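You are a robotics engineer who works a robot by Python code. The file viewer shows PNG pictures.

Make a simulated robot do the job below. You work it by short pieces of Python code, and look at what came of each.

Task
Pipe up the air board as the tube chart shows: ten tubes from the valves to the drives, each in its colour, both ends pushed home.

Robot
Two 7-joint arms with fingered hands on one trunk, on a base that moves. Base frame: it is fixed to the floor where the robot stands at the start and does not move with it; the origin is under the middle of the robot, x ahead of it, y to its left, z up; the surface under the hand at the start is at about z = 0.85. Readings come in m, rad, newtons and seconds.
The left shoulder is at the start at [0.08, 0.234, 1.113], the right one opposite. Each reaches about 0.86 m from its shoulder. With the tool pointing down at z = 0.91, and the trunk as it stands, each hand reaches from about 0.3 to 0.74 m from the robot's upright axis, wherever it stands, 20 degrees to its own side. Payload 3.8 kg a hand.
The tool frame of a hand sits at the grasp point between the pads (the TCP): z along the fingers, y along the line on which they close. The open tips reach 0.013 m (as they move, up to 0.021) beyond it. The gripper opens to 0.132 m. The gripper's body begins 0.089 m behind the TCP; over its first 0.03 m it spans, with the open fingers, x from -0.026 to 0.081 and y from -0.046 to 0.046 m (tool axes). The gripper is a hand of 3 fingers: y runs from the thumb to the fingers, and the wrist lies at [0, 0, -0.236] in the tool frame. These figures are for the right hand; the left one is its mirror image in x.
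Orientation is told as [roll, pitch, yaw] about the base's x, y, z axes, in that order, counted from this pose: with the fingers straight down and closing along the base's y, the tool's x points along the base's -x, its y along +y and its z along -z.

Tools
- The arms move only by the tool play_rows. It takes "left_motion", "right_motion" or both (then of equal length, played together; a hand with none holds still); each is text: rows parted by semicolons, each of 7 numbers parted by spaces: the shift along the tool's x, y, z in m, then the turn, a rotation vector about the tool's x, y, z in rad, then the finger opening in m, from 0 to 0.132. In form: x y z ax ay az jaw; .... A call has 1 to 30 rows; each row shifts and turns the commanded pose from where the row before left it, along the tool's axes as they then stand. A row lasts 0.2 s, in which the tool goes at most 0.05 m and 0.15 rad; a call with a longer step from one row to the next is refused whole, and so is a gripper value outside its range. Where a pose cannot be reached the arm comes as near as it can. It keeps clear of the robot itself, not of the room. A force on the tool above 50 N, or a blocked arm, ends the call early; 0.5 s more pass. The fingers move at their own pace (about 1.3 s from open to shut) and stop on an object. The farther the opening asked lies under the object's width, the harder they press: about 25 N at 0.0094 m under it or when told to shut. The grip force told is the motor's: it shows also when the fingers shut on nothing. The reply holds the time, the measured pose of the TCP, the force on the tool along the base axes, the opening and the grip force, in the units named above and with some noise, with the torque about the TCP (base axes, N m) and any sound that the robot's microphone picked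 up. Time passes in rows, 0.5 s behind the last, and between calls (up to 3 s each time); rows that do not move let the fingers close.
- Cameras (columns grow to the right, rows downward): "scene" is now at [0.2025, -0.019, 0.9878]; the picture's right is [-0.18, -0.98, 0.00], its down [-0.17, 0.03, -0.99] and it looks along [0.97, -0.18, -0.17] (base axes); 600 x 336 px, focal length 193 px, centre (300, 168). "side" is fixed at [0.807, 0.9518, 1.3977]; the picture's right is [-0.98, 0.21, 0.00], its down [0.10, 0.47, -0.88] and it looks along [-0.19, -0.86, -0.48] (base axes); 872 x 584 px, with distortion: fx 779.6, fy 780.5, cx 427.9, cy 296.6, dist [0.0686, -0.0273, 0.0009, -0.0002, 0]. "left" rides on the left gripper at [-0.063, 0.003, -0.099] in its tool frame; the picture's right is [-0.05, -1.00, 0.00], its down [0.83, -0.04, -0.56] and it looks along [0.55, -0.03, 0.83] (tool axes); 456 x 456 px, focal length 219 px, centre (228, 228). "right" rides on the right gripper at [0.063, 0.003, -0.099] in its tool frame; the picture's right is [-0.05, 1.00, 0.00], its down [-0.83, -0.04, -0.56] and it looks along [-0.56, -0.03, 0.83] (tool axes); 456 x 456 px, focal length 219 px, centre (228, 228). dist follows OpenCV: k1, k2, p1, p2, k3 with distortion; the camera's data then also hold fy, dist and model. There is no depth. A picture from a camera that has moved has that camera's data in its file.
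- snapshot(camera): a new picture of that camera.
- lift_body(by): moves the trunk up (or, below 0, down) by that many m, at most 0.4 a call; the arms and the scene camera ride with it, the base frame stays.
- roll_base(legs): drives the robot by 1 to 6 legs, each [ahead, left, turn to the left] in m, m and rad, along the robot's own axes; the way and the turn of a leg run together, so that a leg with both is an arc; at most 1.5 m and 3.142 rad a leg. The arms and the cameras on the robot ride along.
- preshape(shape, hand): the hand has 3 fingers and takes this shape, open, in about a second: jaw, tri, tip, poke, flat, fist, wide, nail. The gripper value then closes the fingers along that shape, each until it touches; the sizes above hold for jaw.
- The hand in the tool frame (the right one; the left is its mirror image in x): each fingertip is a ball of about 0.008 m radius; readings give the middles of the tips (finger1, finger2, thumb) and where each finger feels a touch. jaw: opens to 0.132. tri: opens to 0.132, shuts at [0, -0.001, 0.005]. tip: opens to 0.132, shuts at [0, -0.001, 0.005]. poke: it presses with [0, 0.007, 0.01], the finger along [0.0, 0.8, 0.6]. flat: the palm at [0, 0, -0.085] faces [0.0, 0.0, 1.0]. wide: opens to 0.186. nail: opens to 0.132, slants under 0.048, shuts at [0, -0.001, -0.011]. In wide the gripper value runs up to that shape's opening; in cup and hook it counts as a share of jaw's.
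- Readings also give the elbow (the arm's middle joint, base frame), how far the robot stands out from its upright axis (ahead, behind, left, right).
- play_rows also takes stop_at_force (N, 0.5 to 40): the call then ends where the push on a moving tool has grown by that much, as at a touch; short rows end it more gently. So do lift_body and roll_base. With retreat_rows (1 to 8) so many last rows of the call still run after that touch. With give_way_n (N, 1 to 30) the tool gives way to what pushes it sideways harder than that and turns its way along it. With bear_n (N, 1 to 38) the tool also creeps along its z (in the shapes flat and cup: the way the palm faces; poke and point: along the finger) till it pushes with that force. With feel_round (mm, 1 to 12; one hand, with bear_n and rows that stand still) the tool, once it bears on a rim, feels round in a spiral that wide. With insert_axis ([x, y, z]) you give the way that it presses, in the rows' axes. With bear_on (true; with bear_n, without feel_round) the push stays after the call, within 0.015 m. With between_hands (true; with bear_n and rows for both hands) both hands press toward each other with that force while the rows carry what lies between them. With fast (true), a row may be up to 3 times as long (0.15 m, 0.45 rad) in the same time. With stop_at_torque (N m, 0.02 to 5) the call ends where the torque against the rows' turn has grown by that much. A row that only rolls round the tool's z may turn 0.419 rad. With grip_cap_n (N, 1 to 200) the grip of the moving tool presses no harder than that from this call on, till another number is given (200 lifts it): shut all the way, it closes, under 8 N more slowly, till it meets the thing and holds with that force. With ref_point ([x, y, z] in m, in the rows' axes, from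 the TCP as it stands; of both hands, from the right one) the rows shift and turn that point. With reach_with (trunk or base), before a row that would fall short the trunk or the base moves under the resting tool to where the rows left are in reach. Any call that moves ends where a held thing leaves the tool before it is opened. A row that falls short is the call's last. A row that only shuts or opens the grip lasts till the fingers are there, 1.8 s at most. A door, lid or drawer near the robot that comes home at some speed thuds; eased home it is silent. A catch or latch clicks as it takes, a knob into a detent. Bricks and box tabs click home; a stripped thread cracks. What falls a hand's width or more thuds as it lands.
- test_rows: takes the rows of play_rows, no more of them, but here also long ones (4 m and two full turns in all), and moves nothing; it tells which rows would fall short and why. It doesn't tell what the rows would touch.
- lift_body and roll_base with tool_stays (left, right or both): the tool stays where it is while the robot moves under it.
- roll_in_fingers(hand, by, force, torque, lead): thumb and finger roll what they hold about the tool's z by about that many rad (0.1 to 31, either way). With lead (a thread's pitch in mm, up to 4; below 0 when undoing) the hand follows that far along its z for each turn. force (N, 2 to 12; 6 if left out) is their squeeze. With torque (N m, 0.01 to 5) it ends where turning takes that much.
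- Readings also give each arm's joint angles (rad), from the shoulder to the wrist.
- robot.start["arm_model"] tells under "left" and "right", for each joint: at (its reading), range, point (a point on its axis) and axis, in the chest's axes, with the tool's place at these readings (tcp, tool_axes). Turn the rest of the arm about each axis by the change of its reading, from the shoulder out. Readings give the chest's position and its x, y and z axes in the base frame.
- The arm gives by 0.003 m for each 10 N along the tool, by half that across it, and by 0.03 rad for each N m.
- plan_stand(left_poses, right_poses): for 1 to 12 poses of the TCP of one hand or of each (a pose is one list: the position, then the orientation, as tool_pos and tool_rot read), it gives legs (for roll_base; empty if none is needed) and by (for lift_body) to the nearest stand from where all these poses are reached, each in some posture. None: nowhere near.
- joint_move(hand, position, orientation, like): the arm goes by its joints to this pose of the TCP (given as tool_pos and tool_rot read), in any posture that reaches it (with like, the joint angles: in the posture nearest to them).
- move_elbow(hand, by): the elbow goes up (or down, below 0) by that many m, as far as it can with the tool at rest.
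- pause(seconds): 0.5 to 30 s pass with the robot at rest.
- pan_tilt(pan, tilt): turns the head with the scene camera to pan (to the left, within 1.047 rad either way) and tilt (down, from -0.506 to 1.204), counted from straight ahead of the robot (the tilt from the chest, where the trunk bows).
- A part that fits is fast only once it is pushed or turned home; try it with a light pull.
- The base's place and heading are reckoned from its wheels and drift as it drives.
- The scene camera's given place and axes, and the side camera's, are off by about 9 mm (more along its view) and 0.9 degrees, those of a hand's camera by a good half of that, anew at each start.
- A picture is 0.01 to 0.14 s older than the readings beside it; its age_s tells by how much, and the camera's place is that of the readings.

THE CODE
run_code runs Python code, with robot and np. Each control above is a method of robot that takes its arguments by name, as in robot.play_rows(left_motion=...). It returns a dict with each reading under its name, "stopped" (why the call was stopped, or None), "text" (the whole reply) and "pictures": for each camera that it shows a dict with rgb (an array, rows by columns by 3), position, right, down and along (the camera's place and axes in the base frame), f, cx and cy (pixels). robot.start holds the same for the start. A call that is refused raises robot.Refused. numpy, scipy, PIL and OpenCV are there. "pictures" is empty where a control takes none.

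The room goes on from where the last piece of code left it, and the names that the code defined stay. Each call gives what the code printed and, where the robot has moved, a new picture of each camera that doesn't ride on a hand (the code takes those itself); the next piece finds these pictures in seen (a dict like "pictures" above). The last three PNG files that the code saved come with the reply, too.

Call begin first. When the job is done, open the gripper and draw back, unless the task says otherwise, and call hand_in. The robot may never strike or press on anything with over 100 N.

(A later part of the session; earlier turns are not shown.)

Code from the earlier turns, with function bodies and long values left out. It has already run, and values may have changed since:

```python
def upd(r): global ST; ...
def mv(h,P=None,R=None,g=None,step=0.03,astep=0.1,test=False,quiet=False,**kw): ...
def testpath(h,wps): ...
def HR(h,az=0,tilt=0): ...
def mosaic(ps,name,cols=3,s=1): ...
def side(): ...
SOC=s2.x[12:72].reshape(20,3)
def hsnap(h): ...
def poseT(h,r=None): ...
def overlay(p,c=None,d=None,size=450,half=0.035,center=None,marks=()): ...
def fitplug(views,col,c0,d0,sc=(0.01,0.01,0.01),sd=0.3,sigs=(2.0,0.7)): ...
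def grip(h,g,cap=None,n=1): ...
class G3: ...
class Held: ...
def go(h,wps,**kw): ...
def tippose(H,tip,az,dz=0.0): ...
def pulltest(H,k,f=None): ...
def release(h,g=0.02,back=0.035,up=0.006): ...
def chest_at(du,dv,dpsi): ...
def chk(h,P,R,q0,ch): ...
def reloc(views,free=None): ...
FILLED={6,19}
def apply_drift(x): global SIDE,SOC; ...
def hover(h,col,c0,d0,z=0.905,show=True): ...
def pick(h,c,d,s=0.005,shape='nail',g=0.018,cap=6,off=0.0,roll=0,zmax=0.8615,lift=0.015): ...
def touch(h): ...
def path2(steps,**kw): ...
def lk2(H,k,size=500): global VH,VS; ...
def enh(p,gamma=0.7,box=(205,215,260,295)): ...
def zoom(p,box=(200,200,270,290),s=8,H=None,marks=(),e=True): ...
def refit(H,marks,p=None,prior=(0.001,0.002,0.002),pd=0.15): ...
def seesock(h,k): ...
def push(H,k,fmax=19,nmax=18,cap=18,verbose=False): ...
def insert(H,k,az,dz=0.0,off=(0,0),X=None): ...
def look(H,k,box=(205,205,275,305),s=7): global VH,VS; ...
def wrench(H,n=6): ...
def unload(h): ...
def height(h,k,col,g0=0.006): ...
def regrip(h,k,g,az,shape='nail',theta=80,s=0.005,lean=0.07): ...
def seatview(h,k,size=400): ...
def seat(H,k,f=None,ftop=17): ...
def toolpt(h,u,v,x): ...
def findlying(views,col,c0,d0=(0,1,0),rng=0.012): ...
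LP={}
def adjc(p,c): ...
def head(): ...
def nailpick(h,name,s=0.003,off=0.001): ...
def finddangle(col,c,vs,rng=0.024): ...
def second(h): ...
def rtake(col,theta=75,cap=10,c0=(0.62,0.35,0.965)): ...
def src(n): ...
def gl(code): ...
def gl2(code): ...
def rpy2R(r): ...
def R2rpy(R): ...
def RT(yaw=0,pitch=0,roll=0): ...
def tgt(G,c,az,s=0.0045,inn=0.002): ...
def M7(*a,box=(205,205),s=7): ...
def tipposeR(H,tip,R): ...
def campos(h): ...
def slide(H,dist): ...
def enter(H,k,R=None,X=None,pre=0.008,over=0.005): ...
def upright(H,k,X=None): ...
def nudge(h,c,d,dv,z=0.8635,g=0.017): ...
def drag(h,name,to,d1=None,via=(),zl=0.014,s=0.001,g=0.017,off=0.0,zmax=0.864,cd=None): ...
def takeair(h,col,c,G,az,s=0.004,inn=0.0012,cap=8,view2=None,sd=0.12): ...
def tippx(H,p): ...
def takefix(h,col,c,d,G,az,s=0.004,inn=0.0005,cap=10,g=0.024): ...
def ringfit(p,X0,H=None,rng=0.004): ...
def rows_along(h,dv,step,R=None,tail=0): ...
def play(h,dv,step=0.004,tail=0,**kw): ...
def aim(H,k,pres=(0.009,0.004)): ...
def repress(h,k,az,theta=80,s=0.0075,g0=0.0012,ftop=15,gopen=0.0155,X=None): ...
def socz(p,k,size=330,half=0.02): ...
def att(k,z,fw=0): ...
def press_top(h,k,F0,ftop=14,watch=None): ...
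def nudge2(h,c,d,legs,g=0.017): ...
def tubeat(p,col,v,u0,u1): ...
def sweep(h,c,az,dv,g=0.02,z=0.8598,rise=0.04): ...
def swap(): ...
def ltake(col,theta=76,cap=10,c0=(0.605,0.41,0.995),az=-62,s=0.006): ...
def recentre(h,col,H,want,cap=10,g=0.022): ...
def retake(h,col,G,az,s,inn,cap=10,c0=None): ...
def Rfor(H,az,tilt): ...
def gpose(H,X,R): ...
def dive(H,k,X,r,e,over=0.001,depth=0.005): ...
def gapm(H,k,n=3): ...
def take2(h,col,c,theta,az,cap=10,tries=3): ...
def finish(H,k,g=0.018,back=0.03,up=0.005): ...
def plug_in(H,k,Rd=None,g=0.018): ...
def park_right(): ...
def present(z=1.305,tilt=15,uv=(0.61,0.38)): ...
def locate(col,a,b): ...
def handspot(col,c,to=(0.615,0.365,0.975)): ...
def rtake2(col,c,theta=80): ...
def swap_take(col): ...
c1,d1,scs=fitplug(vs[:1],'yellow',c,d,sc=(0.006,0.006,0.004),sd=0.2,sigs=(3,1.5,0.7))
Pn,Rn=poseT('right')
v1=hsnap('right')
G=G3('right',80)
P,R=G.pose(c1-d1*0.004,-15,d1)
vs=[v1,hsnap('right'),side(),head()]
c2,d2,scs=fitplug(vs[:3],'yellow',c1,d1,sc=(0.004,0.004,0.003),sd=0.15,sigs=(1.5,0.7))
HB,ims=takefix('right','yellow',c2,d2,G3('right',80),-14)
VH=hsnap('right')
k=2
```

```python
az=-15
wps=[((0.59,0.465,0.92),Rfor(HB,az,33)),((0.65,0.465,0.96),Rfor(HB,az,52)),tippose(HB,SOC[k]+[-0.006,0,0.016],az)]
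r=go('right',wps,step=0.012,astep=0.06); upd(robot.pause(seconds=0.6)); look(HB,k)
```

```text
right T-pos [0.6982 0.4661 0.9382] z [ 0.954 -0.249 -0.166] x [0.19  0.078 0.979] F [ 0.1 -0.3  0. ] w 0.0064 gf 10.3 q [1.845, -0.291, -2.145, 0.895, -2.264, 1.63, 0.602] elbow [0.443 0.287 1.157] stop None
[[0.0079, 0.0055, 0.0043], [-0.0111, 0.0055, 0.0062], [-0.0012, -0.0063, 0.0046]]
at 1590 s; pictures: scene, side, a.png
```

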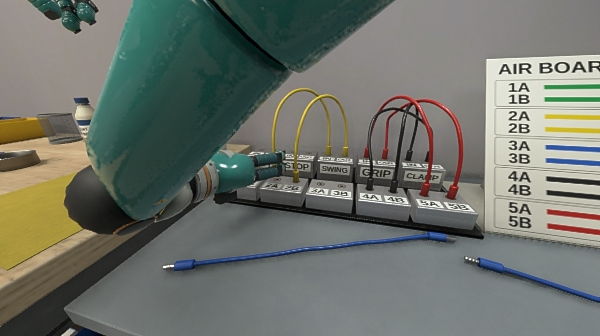

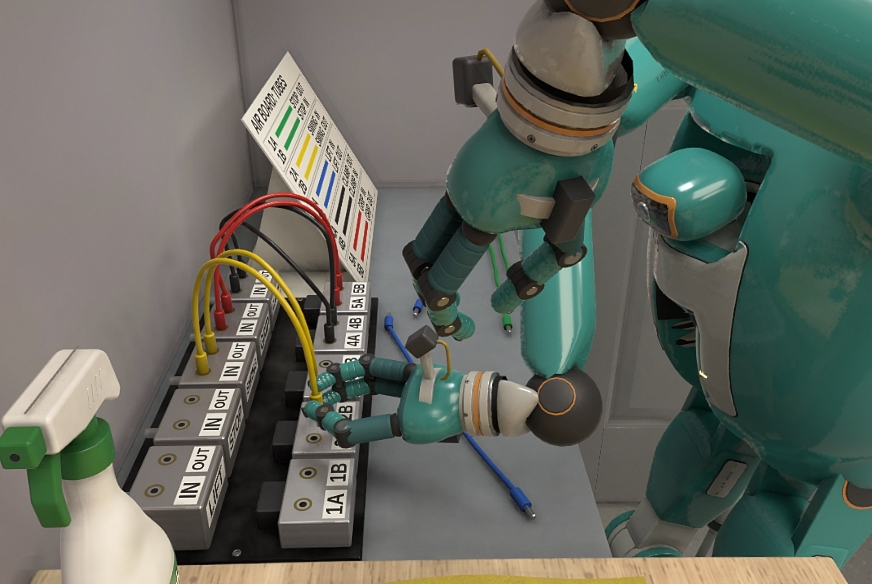

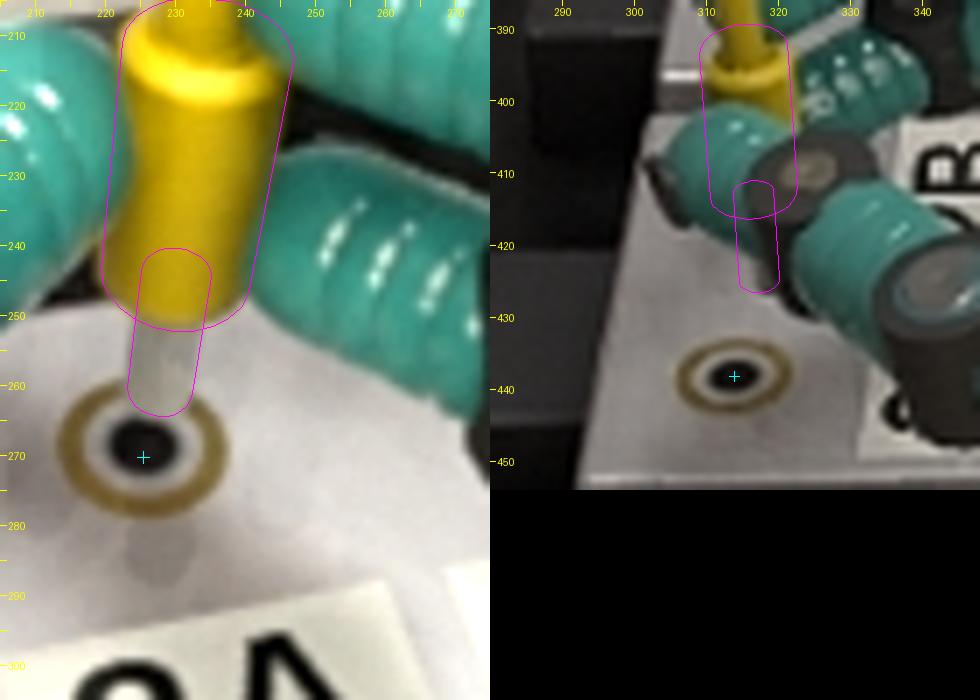

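```python
ok,ims=plug_in(HB,2); print(ok,FILLED); mosaic(ims,'a.png')
```

```text
ring 0.29 off [ 0.0012 -0.0002] along 0.0183 across [-0.0039  0.0024 -0.0035]
  ring 0.30 off [ 0.0014 -0.0006] along 0.0058 across [0.0005 0.0002 0.0003]
  ring 0.32 off [ 0.0012 -0.0004] along 0.0035 across [-0.0007 -0.0011 -0.0003]
  dive: touched False gap 0.0114 [-0.3  0.2  0.3]
   ['heard: snap']
  push (gap mm:N) 11.1:3 8.0:4 5.7:5 5.6:9 3.6:12 1.1:12 1.0:14 [-2.1  0.5 14.1] [[0.0084, 0.0068, 0.005], [-0.0124, 0.0066, 0.0065], [-0.0013, -0.0054, 0.0038]]
  seat  [[0.0082, 0.0067, 0.0052], [-0.013, 0.0072, 0.0069], [-0.0004, -0.0045, 0.0042]]
  tips z [0.9194 0.8956 0.9044]
right T-pos [0.6748 0.4729 0.9168] z [ 0.953 -0.251 -0.169] x [0.194 0.079 0.978] F [ 0.6 -0.6 -0.3] w 0.0176 gf 0.1 q [1.752, -0.342, -2.108, 0.834, -2.344, 1.674, 0.586] elbow [0.428 0.285 1.132] stop None
True {2, 3, 6, 7, 8, 9, 14, 15, 16, 17, 18, 19}
at 1609 s; pictures: scene, side, a.png
```

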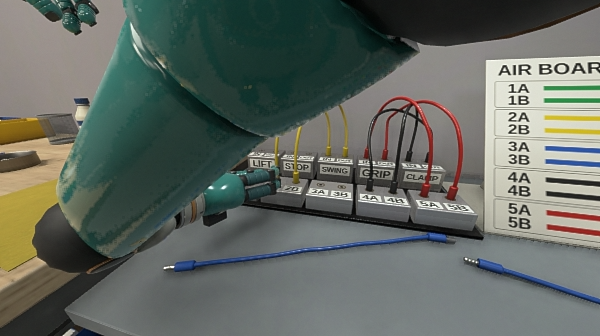

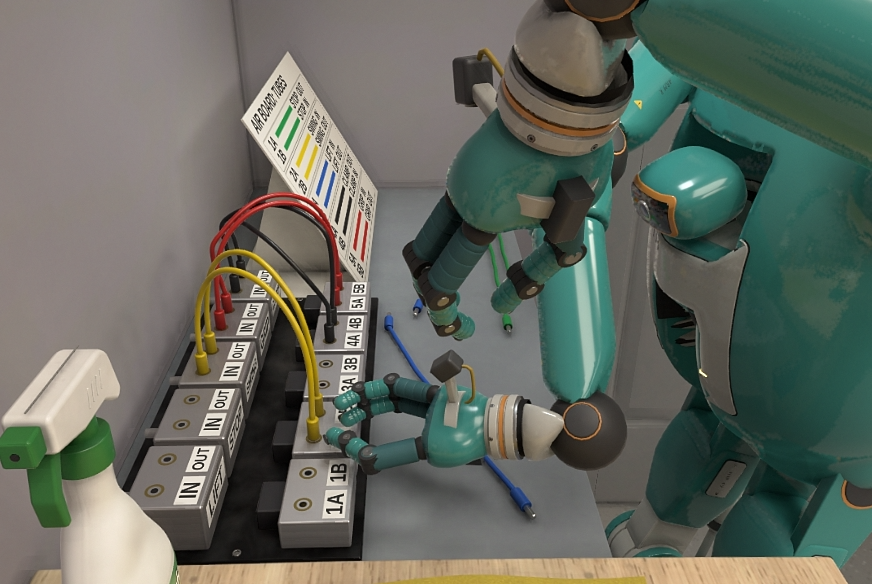

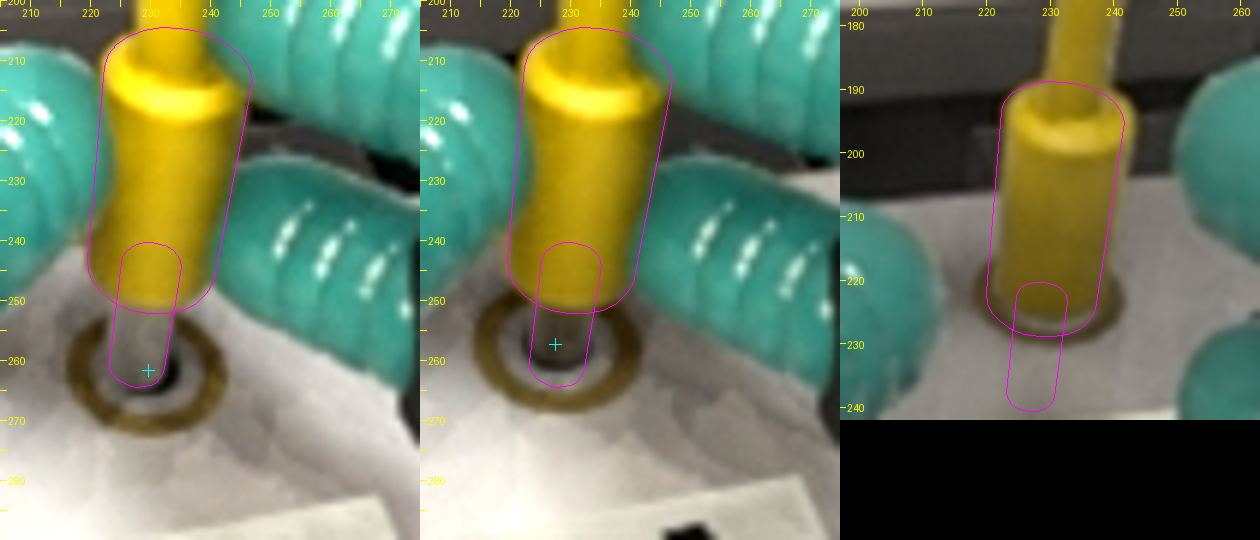

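```python
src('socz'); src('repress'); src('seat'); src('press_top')
Pn,Rn=poseT('right')
mv('right',Pn+[-0.012,-0.012,0.004],Rn,step=0.006,quiet=True); grip('right',0.06,200,5); upd(robot.pause(seconds=0.5))
p=hsnap('right'); s_=side()
mosaic([socz(p,2),socz(p,3),socz(s_,2),socz(s_,3)],'a.png',cols=4)
```

```text
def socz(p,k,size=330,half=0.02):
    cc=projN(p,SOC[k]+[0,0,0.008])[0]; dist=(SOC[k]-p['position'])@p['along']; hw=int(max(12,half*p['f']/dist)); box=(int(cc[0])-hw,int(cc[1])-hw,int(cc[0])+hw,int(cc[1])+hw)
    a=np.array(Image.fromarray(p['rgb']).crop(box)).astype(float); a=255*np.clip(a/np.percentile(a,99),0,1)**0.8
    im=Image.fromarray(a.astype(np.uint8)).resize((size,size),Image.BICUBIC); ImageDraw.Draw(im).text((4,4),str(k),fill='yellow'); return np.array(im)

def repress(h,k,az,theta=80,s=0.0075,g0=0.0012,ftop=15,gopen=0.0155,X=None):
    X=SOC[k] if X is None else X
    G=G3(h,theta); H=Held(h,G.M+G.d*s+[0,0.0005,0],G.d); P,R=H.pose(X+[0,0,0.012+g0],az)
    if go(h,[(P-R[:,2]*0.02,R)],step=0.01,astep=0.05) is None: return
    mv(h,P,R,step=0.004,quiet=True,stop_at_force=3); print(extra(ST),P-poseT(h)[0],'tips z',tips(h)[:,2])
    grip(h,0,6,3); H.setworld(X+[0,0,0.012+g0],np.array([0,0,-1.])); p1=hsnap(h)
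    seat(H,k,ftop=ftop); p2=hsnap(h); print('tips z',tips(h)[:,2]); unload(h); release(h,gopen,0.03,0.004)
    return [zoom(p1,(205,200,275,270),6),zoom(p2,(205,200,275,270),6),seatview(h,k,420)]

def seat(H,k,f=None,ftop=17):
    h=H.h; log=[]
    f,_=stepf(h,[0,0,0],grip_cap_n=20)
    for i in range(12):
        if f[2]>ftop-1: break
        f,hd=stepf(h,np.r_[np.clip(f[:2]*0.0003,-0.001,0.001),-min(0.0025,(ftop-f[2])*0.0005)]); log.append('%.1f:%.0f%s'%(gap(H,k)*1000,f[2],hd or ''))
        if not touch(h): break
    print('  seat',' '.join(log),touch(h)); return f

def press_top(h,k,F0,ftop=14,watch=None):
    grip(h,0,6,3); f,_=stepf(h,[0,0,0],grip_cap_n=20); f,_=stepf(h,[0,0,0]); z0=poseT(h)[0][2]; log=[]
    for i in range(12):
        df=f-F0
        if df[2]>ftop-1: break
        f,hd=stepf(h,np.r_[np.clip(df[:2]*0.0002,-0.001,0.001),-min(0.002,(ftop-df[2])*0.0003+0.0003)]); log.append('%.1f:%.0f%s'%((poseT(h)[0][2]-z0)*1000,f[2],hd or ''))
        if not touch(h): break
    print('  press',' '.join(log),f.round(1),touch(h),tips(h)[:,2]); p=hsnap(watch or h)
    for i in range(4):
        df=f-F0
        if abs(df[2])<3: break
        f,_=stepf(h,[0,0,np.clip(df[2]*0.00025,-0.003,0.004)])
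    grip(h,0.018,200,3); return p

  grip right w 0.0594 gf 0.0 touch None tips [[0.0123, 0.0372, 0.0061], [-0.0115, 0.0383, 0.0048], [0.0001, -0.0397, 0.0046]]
at 1612 s; pictures: scene, side, a.png
```

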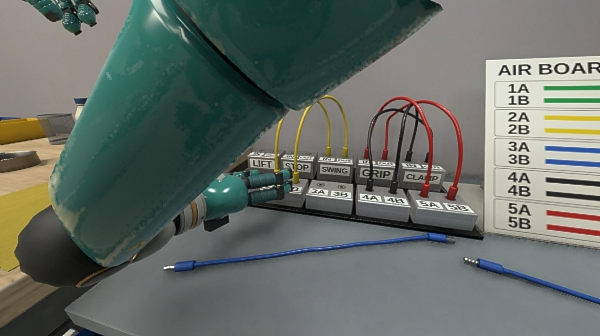

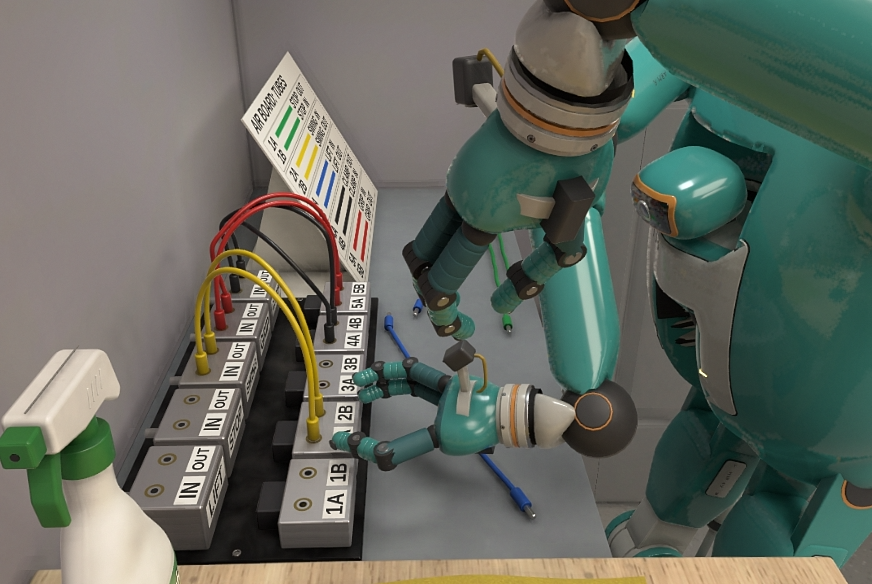

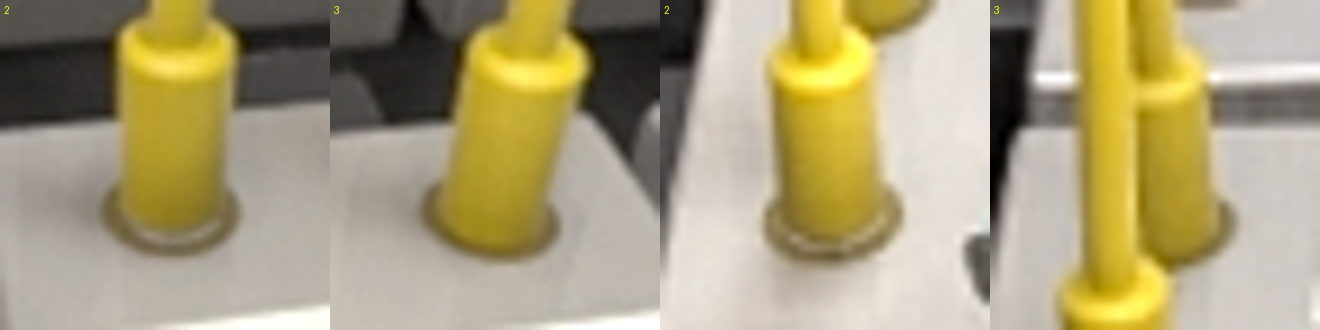

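```python
grip('right',0.018,200,4)
ims=repress('right',2,-15,X=SOC[2]+[0.0008,-0.0003,0],ftop=17)
p=hsnap('right'); s_=side()
mosaic(ims+[socz(p,2),socz(s_,2)],'a.png',cols=3)
```

```text
grip right w 0.0176 gf 0.0 touch None tips [[0.012, 0.0169, 0.0051], [-0.0113, 0.0176, 0.0056], [-0.0001, -0.0187, 0.0039]]
right T-pos [0.6859 0.4674 0.9158] z [ 0.952 -0.255 -0.172] x [ 0.167 -0.04   0.985] F [-0.   0.1  0.1] w 0.0176 gf 0.0 q [1.738, -0.321, -2.1, 0.826, -2.367, 1.66, 0.696] elbow [0.432 0.287 1.131] stop None
[] [0.0006 0.0006 0.0005] tips z [0.9222 0.8992 0.9106]
  grip right w 0.005 gf 5.6 touch [[0.0044, 0.0023, 0.007], [-0.012, 0.0048, 0.0068], [-0.0005, -0.0079, 0.004]] tips [[0.0121, 0.0064, 0.0059], [-0.0123, 0.0103, 0.005], [0.0002, -0.0153, 0.0037]]
  seat 0.9:3 0.2:9 -0.8:10 -1.3:13 -2.0:19 [[0.0059, 0.0031, 0.0066], [-0.0119, 0.0047, 0.0062], [-0.0003, -0.0065, 0.0037]]
tips z [0.9198 0.8953 0.9074]
right T-pos [0.6713 0.4718 0.9177] z [ 0.951 -0.254 -0.174] x [ 0.168 -0.048  0.985] F [-0.6  0.3 -0.3] w 0.015 gf 0.1 q [1.752, -0.332, -2.087, 0.855, -2.356, 1.689, 0.717] elbow [0.432 0.29  1.132] stop None
at 1627 s; pictures: scene, side, a.png
```

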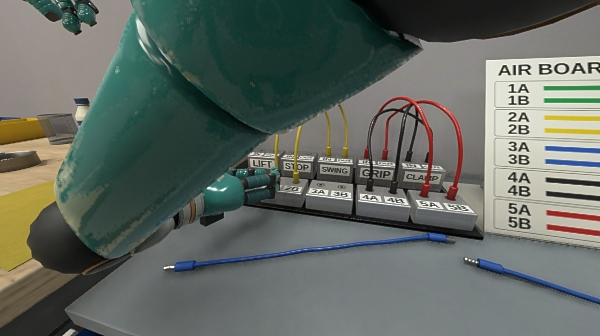

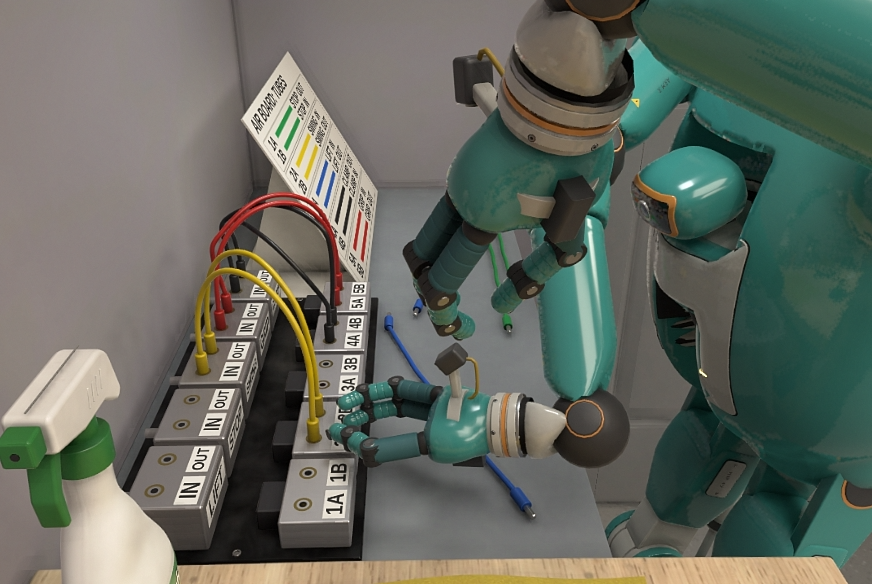

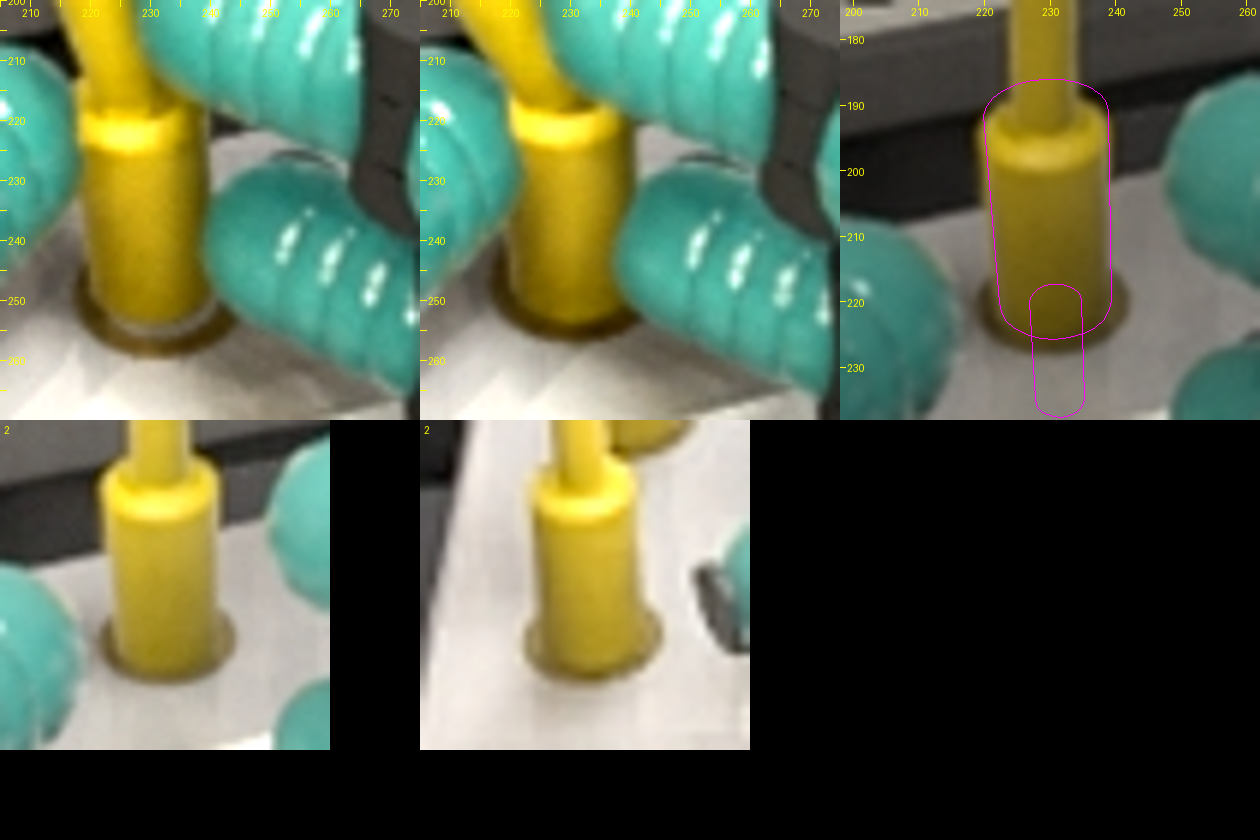

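```python
r=go('right',[((0.64,0.47,0.95),HR('right',-15,68)),((0.62,0.46,1.0),HR('right',-10,55))],step=0.015)
G=G3('right',80); H0=Held('right',G.M+G.d*0.004,G.d)
for k in (1,0):
    for az in (-10,-5,0,5,10,15,20):
        P,R=tippose(H0,SOC[k]+[0,0,-0.016],az)
        t=testpath('right',[(P+[-0.03,0,0.05],R),(P,R)])
        print(k,az,t.split('\n')[0][:260])
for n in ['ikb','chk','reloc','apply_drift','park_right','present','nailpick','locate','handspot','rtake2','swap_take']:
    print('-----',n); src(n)
```

```text
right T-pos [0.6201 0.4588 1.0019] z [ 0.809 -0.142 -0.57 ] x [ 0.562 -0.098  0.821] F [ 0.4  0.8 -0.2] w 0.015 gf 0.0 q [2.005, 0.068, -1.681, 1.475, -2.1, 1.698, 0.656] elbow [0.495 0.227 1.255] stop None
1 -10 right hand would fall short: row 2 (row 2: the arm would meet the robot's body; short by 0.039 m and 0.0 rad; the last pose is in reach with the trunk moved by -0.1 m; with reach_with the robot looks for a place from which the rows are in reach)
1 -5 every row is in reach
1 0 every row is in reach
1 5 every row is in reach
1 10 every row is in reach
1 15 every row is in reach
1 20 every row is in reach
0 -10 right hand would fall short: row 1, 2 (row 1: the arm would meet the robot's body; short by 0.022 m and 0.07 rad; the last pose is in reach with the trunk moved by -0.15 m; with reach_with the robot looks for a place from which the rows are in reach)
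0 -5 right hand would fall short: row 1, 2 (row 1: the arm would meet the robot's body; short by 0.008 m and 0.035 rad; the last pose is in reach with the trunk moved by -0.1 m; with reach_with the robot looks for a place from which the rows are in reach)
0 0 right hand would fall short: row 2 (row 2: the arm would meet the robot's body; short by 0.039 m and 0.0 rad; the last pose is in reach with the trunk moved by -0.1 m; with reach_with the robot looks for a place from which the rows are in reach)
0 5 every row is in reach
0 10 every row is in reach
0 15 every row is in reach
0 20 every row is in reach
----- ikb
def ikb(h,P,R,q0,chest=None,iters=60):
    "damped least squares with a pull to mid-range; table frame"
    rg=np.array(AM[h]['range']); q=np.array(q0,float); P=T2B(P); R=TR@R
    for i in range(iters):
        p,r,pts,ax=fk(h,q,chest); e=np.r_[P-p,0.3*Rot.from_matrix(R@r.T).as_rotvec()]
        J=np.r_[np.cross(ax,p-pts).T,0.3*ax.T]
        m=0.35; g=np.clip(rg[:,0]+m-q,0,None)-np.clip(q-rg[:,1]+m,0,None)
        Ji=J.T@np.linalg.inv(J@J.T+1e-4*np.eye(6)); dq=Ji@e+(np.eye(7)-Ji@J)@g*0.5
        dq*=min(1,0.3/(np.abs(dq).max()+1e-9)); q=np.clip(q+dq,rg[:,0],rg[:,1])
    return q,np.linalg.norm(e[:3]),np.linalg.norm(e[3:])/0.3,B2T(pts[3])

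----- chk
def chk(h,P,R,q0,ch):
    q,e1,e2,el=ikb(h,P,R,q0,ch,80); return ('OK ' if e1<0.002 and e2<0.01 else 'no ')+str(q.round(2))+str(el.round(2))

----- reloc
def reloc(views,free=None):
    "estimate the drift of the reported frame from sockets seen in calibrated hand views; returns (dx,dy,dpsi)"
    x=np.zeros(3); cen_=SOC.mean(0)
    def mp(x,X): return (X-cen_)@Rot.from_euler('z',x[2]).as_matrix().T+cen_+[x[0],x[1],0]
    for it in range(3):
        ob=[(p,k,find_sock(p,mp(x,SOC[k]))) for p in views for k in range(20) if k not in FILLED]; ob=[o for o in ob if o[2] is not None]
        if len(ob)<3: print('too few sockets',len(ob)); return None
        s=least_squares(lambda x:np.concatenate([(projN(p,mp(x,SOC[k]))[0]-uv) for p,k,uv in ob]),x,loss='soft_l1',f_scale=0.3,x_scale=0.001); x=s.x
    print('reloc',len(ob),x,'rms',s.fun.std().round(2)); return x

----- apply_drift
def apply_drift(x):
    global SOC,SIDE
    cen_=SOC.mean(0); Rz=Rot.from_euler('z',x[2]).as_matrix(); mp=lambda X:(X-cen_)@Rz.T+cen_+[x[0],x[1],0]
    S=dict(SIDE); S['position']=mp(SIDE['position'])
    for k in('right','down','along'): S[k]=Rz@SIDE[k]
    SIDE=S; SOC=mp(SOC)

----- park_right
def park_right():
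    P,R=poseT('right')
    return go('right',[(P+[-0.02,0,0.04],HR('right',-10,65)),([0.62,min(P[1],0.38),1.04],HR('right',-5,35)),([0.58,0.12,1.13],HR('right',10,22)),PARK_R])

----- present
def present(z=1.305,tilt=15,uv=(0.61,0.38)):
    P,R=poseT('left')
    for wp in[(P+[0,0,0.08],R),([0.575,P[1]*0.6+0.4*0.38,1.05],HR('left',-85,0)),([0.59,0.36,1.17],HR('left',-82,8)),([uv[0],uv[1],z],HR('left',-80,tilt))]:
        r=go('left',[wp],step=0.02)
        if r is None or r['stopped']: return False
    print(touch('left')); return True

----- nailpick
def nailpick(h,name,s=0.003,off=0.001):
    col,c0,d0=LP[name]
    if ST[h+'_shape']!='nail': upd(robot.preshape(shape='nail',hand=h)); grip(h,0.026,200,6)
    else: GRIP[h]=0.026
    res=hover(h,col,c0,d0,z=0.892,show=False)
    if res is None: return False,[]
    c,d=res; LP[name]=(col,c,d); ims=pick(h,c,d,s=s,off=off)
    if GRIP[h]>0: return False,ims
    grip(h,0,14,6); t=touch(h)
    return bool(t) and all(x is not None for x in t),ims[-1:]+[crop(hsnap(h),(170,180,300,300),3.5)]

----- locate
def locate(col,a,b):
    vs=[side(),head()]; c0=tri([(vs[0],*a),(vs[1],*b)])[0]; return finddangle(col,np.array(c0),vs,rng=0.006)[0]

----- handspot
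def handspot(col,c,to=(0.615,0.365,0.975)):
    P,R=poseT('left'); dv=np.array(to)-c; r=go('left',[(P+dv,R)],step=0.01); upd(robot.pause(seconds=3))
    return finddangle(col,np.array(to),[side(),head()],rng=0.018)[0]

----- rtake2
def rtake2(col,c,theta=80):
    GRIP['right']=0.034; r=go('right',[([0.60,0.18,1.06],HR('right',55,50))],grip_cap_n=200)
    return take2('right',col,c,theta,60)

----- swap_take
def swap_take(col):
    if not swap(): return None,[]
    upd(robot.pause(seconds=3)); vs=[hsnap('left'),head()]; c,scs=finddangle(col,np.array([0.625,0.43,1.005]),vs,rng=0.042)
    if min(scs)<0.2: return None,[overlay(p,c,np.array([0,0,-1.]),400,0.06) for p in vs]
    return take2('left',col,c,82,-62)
at 1629 s; pictures: scene, side
```

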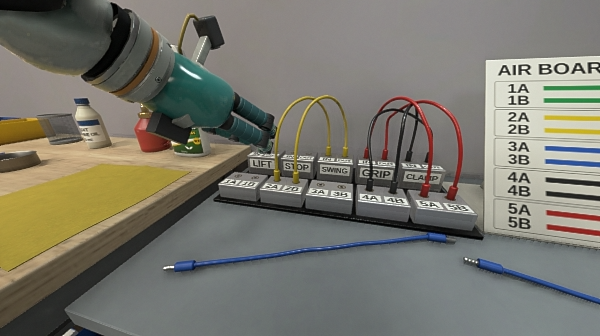

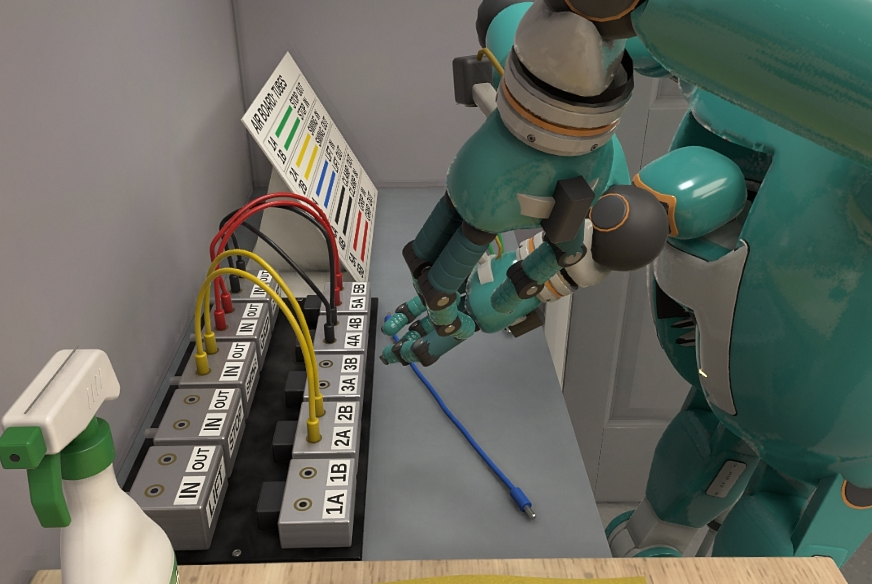

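```python
park_right()
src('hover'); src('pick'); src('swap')
print(LP['grn1'],LP['grn2'],LP['blue2'])
r=go('left',[((0.56,0.45,1.05),HR('left',-85,5))])
print(testpath('left',[((0.48,0.174,0.95),HR('left',-88,0)),((0.48,0.174,0.87),HR('left',-88,0))])[:300])
s_=side(); h_=head()
mosaic([overlay(s_,np.array([0.48,0.174,0.856]),np.array([-0.03,1,0]),500,0.12),overlay(h_,np.array([0.48,0.174,0.856]),np.array([-0.03,1,0]),500,0.12)],'a.png')
```

```text
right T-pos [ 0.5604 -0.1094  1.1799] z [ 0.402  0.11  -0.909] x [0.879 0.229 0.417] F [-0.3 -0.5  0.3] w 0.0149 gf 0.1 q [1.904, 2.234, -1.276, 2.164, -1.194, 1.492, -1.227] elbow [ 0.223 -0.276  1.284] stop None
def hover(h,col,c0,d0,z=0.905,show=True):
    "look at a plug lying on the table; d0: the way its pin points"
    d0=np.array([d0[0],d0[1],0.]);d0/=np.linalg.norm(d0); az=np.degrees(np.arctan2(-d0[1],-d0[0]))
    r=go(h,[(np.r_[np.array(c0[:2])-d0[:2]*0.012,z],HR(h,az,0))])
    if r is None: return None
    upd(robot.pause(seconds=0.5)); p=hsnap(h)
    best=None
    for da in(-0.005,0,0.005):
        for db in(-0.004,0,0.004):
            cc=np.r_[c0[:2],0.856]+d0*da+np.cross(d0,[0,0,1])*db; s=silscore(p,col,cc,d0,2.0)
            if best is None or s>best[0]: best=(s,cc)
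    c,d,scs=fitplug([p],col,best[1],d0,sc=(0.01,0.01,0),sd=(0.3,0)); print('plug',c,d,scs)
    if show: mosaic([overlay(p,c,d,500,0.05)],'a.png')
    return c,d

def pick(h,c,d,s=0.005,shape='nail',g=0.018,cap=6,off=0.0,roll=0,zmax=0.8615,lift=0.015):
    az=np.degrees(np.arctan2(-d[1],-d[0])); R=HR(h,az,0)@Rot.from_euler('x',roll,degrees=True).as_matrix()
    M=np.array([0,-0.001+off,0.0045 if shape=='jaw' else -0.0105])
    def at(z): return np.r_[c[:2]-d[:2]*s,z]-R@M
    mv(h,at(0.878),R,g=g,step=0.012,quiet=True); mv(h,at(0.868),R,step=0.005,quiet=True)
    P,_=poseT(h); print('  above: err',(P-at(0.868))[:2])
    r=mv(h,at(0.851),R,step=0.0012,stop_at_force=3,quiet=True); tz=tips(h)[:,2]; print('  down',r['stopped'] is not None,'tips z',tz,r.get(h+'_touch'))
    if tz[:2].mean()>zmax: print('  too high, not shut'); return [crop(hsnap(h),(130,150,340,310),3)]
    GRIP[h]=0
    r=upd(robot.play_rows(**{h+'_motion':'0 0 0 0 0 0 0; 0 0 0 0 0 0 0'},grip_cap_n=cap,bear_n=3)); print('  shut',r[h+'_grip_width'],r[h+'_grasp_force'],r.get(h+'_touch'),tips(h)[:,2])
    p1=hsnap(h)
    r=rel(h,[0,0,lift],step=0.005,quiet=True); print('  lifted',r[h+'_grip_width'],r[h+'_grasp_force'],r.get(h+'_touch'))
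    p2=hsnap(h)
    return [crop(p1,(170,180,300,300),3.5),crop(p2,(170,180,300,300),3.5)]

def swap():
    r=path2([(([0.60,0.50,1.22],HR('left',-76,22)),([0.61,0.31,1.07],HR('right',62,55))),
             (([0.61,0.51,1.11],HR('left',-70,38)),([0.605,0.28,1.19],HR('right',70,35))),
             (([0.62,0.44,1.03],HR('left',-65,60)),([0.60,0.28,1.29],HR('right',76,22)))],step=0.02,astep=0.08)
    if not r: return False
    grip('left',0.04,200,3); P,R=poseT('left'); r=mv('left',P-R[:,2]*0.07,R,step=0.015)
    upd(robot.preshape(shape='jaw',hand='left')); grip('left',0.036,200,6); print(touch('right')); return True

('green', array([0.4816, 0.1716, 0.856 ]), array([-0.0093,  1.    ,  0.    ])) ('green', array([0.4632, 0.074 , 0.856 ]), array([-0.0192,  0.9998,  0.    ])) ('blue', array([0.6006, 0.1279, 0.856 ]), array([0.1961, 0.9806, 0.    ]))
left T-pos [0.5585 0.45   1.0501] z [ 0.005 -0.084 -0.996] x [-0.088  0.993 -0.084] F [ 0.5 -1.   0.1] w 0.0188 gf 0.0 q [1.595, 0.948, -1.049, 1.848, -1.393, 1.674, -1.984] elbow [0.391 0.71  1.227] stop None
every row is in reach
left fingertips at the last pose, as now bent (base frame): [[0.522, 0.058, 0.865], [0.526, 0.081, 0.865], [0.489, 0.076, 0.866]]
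at 1637 s; pictures: scene, side, a.png
```

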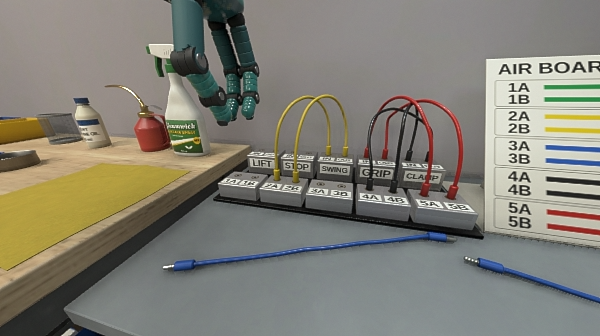

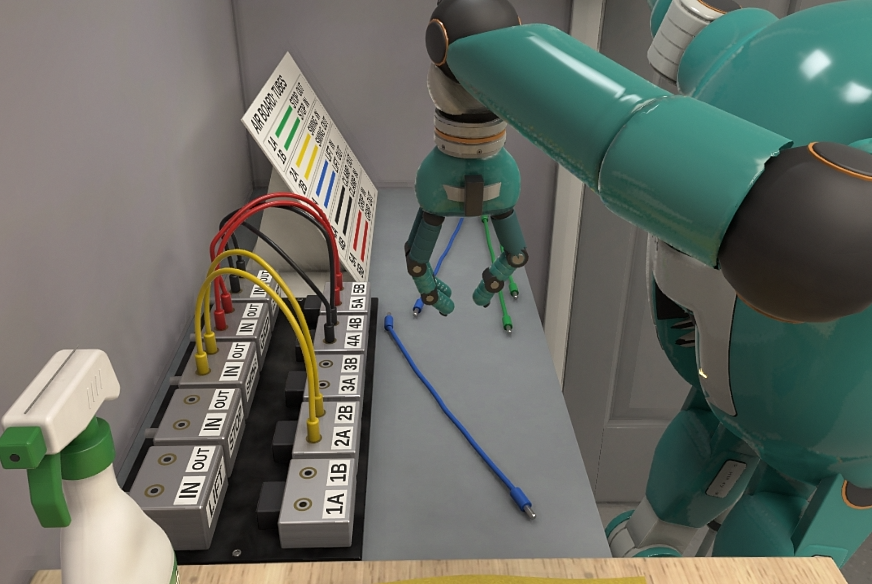

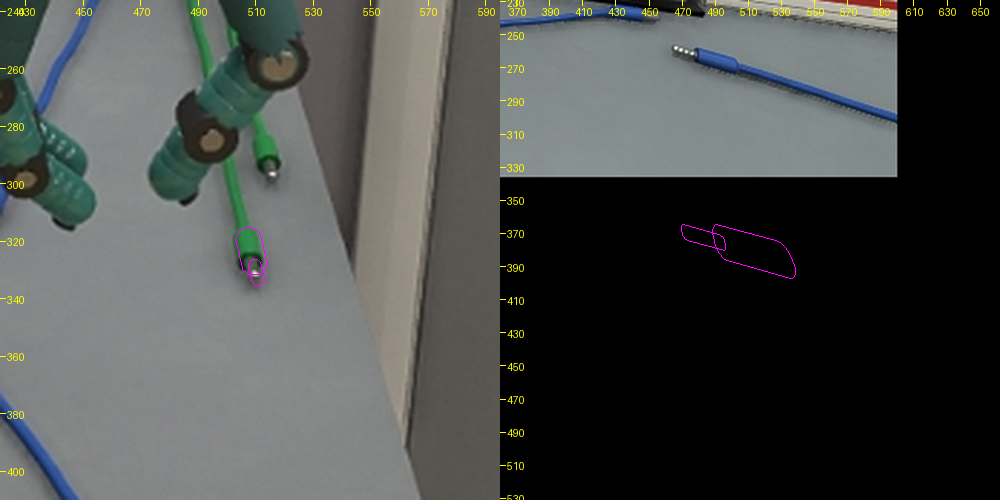

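```python
r=go('left',[((0.50,0.25,0.98),HR('left',-88,0))])
ok,ims=nailpick('left','grn1'); print(ok); mosaic(ims,'a.png')
```

```text
left T-pos [0.5013 0.2508 0.9815] z [ 0.002  0.002 -1.   ] x [-0.036  0.999  0.002] F [-0.6 -0.7  0.2] w 0.0188 gf 0.0 q [1.705, 0.387, -1.22, 1.799, -1.548, 1.621, -1.546] elbow [0.468 0.548 1.204] stop None
  grip left w 0.0262 gf 0.0 touch None tips [[-0.0121, 0.0211, -0.011], [0.0121, 0.0212, -0.0102], [0.0004, -0.0222, -0.0128]]
left T-pos [0.4831 0.1596 0.8894] z [ 0.     0.003 -1.   ] x [-0.012  1.     0.003] F [-0.2  0.3 -0.8] w 0.0262 gf 0.0 q [1.651, 0.075, -1.37, 1.559, -1.698, 1.496, -1.517] elbow [0.465 0.457 1.154] stop None
plug [0.4811 0.1732 0.856 ] [-0.0213  0.9998  0.    ] [0.51]
  above: err [ 0.0001 -0.0004]
  down True tips z [0.8574 0.8582 0.8587] [None, [0.0121, 0.0166, -0.0031], None]
  shut 0.0082 6.0 [[-0.0078, 0.0073, -0.0085], [0.0112, 0.0072, -0.0095], [0.0006, -0.006, -0.01]] [0.8562 0.8568 0.8585]
  lifted 0.0074 6.0 [[-0.0075, 0.0062, -0.0104], [0.0108, 0.0052, -0.0111], [0.0009, -0.006, -0.0093]]
  grip left w 0.0057 gf 14.0 touch [[-0.0073, 0.0048, -0.0084], [0.0104, 0.0052, -0.0111], [0.0009, -0.0058, -0.011]] tips [[-0.0124, 0.01, -0.0117], [0.0124, 0.0111, -0.0105], [-0.0005, -0.0116, -0.0125]]
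True
at 1654 s; pictures: scene, side, a.png
```

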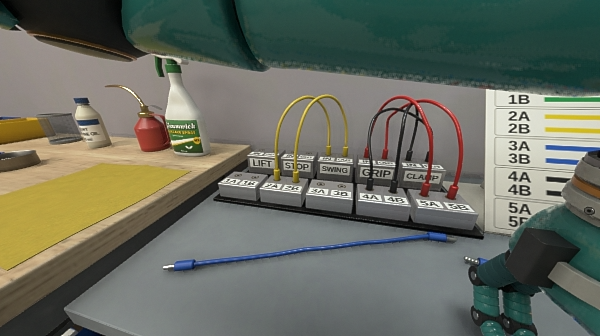

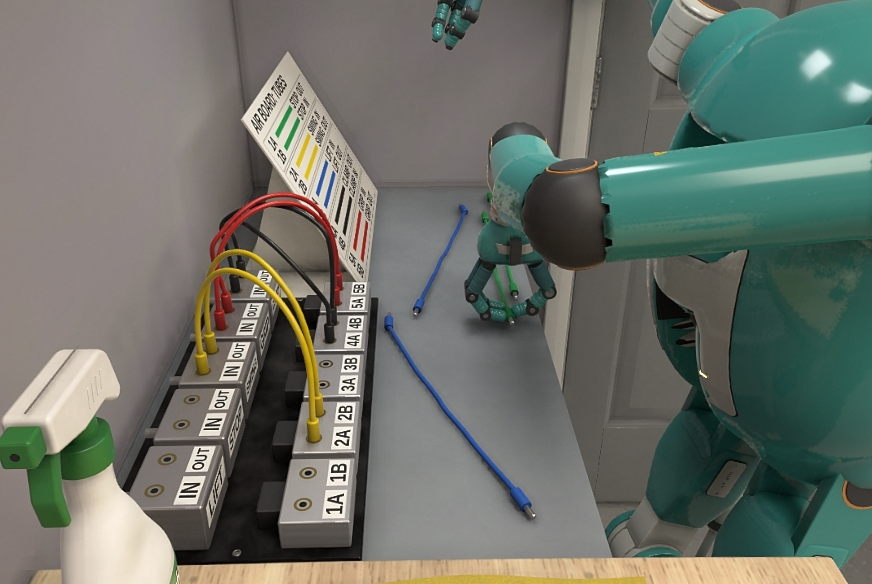

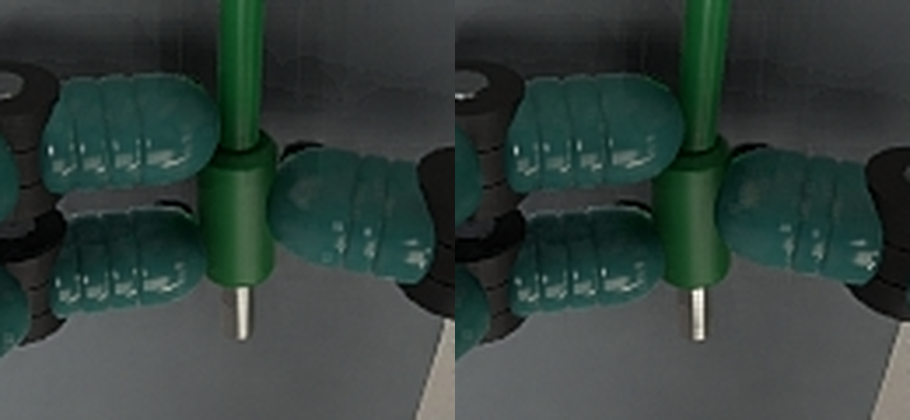

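```python
print(present()); upd(robot.pause(seconds=3)); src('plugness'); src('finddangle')
```

```text
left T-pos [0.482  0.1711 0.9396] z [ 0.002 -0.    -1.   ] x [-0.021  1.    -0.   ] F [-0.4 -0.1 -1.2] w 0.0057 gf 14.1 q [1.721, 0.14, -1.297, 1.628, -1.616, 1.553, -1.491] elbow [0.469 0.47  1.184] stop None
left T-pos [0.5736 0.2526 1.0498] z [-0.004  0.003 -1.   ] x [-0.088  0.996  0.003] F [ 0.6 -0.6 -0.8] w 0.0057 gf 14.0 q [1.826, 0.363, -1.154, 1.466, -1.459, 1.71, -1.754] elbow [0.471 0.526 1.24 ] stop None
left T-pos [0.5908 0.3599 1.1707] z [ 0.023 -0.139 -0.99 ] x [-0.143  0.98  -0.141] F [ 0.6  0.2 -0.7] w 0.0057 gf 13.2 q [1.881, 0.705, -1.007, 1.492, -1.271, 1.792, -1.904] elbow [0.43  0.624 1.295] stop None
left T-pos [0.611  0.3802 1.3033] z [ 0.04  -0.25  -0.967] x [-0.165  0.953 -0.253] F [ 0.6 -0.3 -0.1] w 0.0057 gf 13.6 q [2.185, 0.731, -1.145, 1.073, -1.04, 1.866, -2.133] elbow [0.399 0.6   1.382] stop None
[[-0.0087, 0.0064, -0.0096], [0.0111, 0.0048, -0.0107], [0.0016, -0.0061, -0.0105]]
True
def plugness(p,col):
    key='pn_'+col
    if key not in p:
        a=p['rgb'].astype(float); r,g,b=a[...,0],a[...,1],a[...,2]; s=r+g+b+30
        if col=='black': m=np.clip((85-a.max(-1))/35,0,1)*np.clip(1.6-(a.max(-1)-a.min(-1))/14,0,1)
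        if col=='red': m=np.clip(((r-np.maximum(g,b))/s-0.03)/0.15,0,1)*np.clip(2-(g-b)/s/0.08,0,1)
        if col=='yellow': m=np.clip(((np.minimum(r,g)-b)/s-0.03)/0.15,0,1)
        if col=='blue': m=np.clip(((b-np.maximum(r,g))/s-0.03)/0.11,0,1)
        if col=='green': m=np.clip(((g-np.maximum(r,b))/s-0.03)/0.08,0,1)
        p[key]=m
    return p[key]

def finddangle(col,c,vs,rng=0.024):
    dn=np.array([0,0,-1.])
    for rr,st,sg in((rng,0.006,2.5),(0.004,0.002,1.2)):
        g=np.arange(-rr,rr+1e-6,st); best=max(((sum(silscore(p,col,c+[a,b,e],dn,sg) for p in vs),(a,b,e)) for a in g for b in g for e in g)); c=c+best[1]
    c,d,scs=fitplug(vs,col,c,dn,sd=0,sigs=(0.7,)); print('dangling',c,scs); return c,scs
at 1665 s; pictures: scene, side
```

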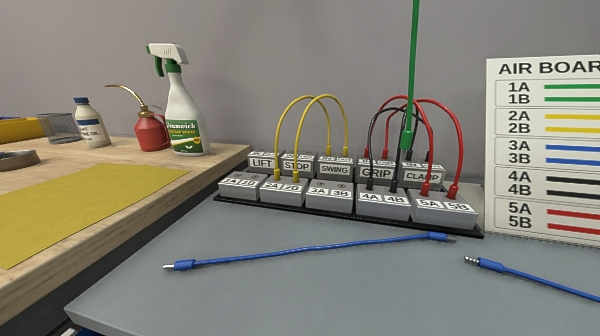

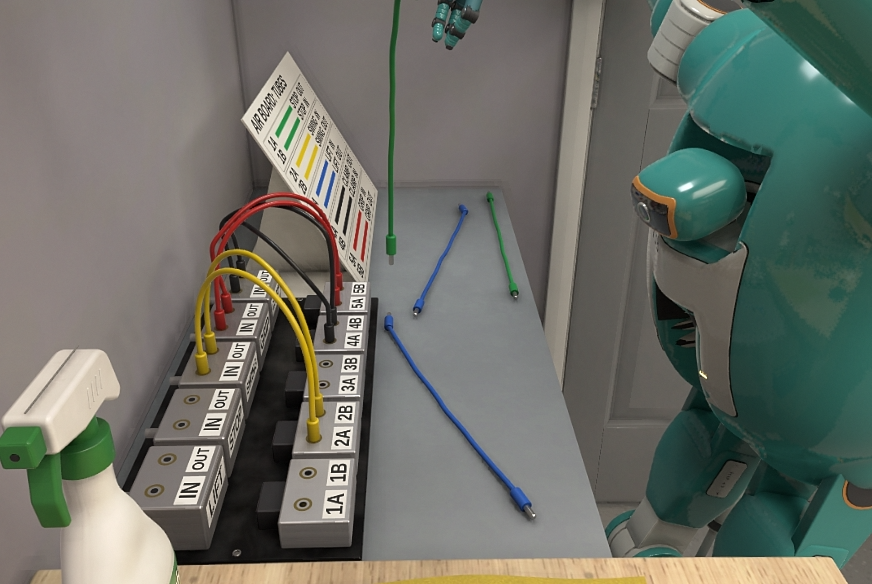

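```python
col='green'; c=locate(col,(391,244),(406,140)); print(c,poseT('left')[0]-c)
c=handspot(col,c)
HB,ims=rtake2(col,c); print(HB is not None,touch('right'),touch('left')); mosaic(ims,'a.png')
```

```text
dangling [0.6352 0.2479 1.0078] [0.56, 0.39]
[0.6352 0.2479 1.0078] [-0.0246  0.1327  0.2959]
left T-pos [0.5896 0.4987 1.2707] z [ 0.044 -0.258 -0.965] x [-0.165  0.951 -0.262] F [-0.2 -0.4  0.2] w 0.0057 gf 14.3 q [2.021, 1.033, -1.091, 1.309, -1.045, 1.88, -2.234] elbow [0.364 0.694 1.348] stop None
dangling [0.6143 0.3628 0.9752] [0.56, 0.58]
right T-pos [0.5992 0.1825 1.0588] z [ 0.437  0.627 -0.644] x [0.373 0.526 0.765] F [0.5 0.2 0.1] w 0.0322 gf 0.1 q [1.607, 1.686, -1.506, 2.47, -1.979, 0.527, -0.88] elbow [ 0.389 -0.237  1.282] stop None
right T-pos [0.5955 0.3278 1.0066] z [ 0.49   0.854 -0.173] x [0.081 0.153 0.985] F [-0.2  0.2  0.6] w 0.0322 gf 0.1 q [0.524, 0.848, -0.709, 2.313, -2.859, 0.56, -0.934] elbow [ 0.405 -0.156  0.983] stop None
dangling [0.615  0.3682 0.9748] [0.49, 0.48, 0.54]
   [0.615  0.3682 0.9747] [ 0.0113  0.0548 -0.9984] [0.52, 0.49, 0.53]
right T-pos [0.6139 0.3639 0.9797] z [ 0.493  0.861 -0.124] x [0.078 0.099 0.992] F [ 0.7  0.4 -0.5] w 0.0322 gf 0.0 q [0.438, 0.59, -0.639, 2.133, -2.744, 0.501, -1.258] elbow [ 0.375 -0.1    0.926] stop None
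  grip right w 0.0223 gf 0.1 touch None tips [[0.0119, 0.0191, 0.0048], [-0.0115, 0.0192, 0.0046], [0.0005, -0.0187, 0.0042]]
   in tool [-0.0041 -0.0009  0.0052] want [-0.0039 -0.001   0.0044] [0.46]
  grip right w 0.0052 gf 3.5 touch [[0.007, 0.0058, 0.0048], [-0.0111, 0.0052, 0.005], [-0.0006, -0.0048, 0.0044]] tips [[0.0123, 0.0109, 0.0055], [-0.0119, 0.0121, 0.0063], [0.0005, -0.012, 0.0042]]
  grip right w 0.0053 gf 10.2 touch [[0.0072, 0.0056, 0.0043], [-0.0115, 0.0063, 0.0056], [0.0002, -0.0051, 0.005]] tips [[0.0123, 0.0109, 0.0055], [-0.0119, 0.0121, 0.0063], [0.0003, -0.0125, 0.0039]]
True [[0.0072, 0.0056, 0.0043], [-0.0115, 0.0063, 0.0056], [0.0002, -0.0051, 0.005]] [[-0.0084, 0.0055, -0.0084], [0.0115, 0.0049, -0.0109], [0.0003, -0.0066, -0.0114]]
at 1687 s; pictures: scene, side, a.png
```

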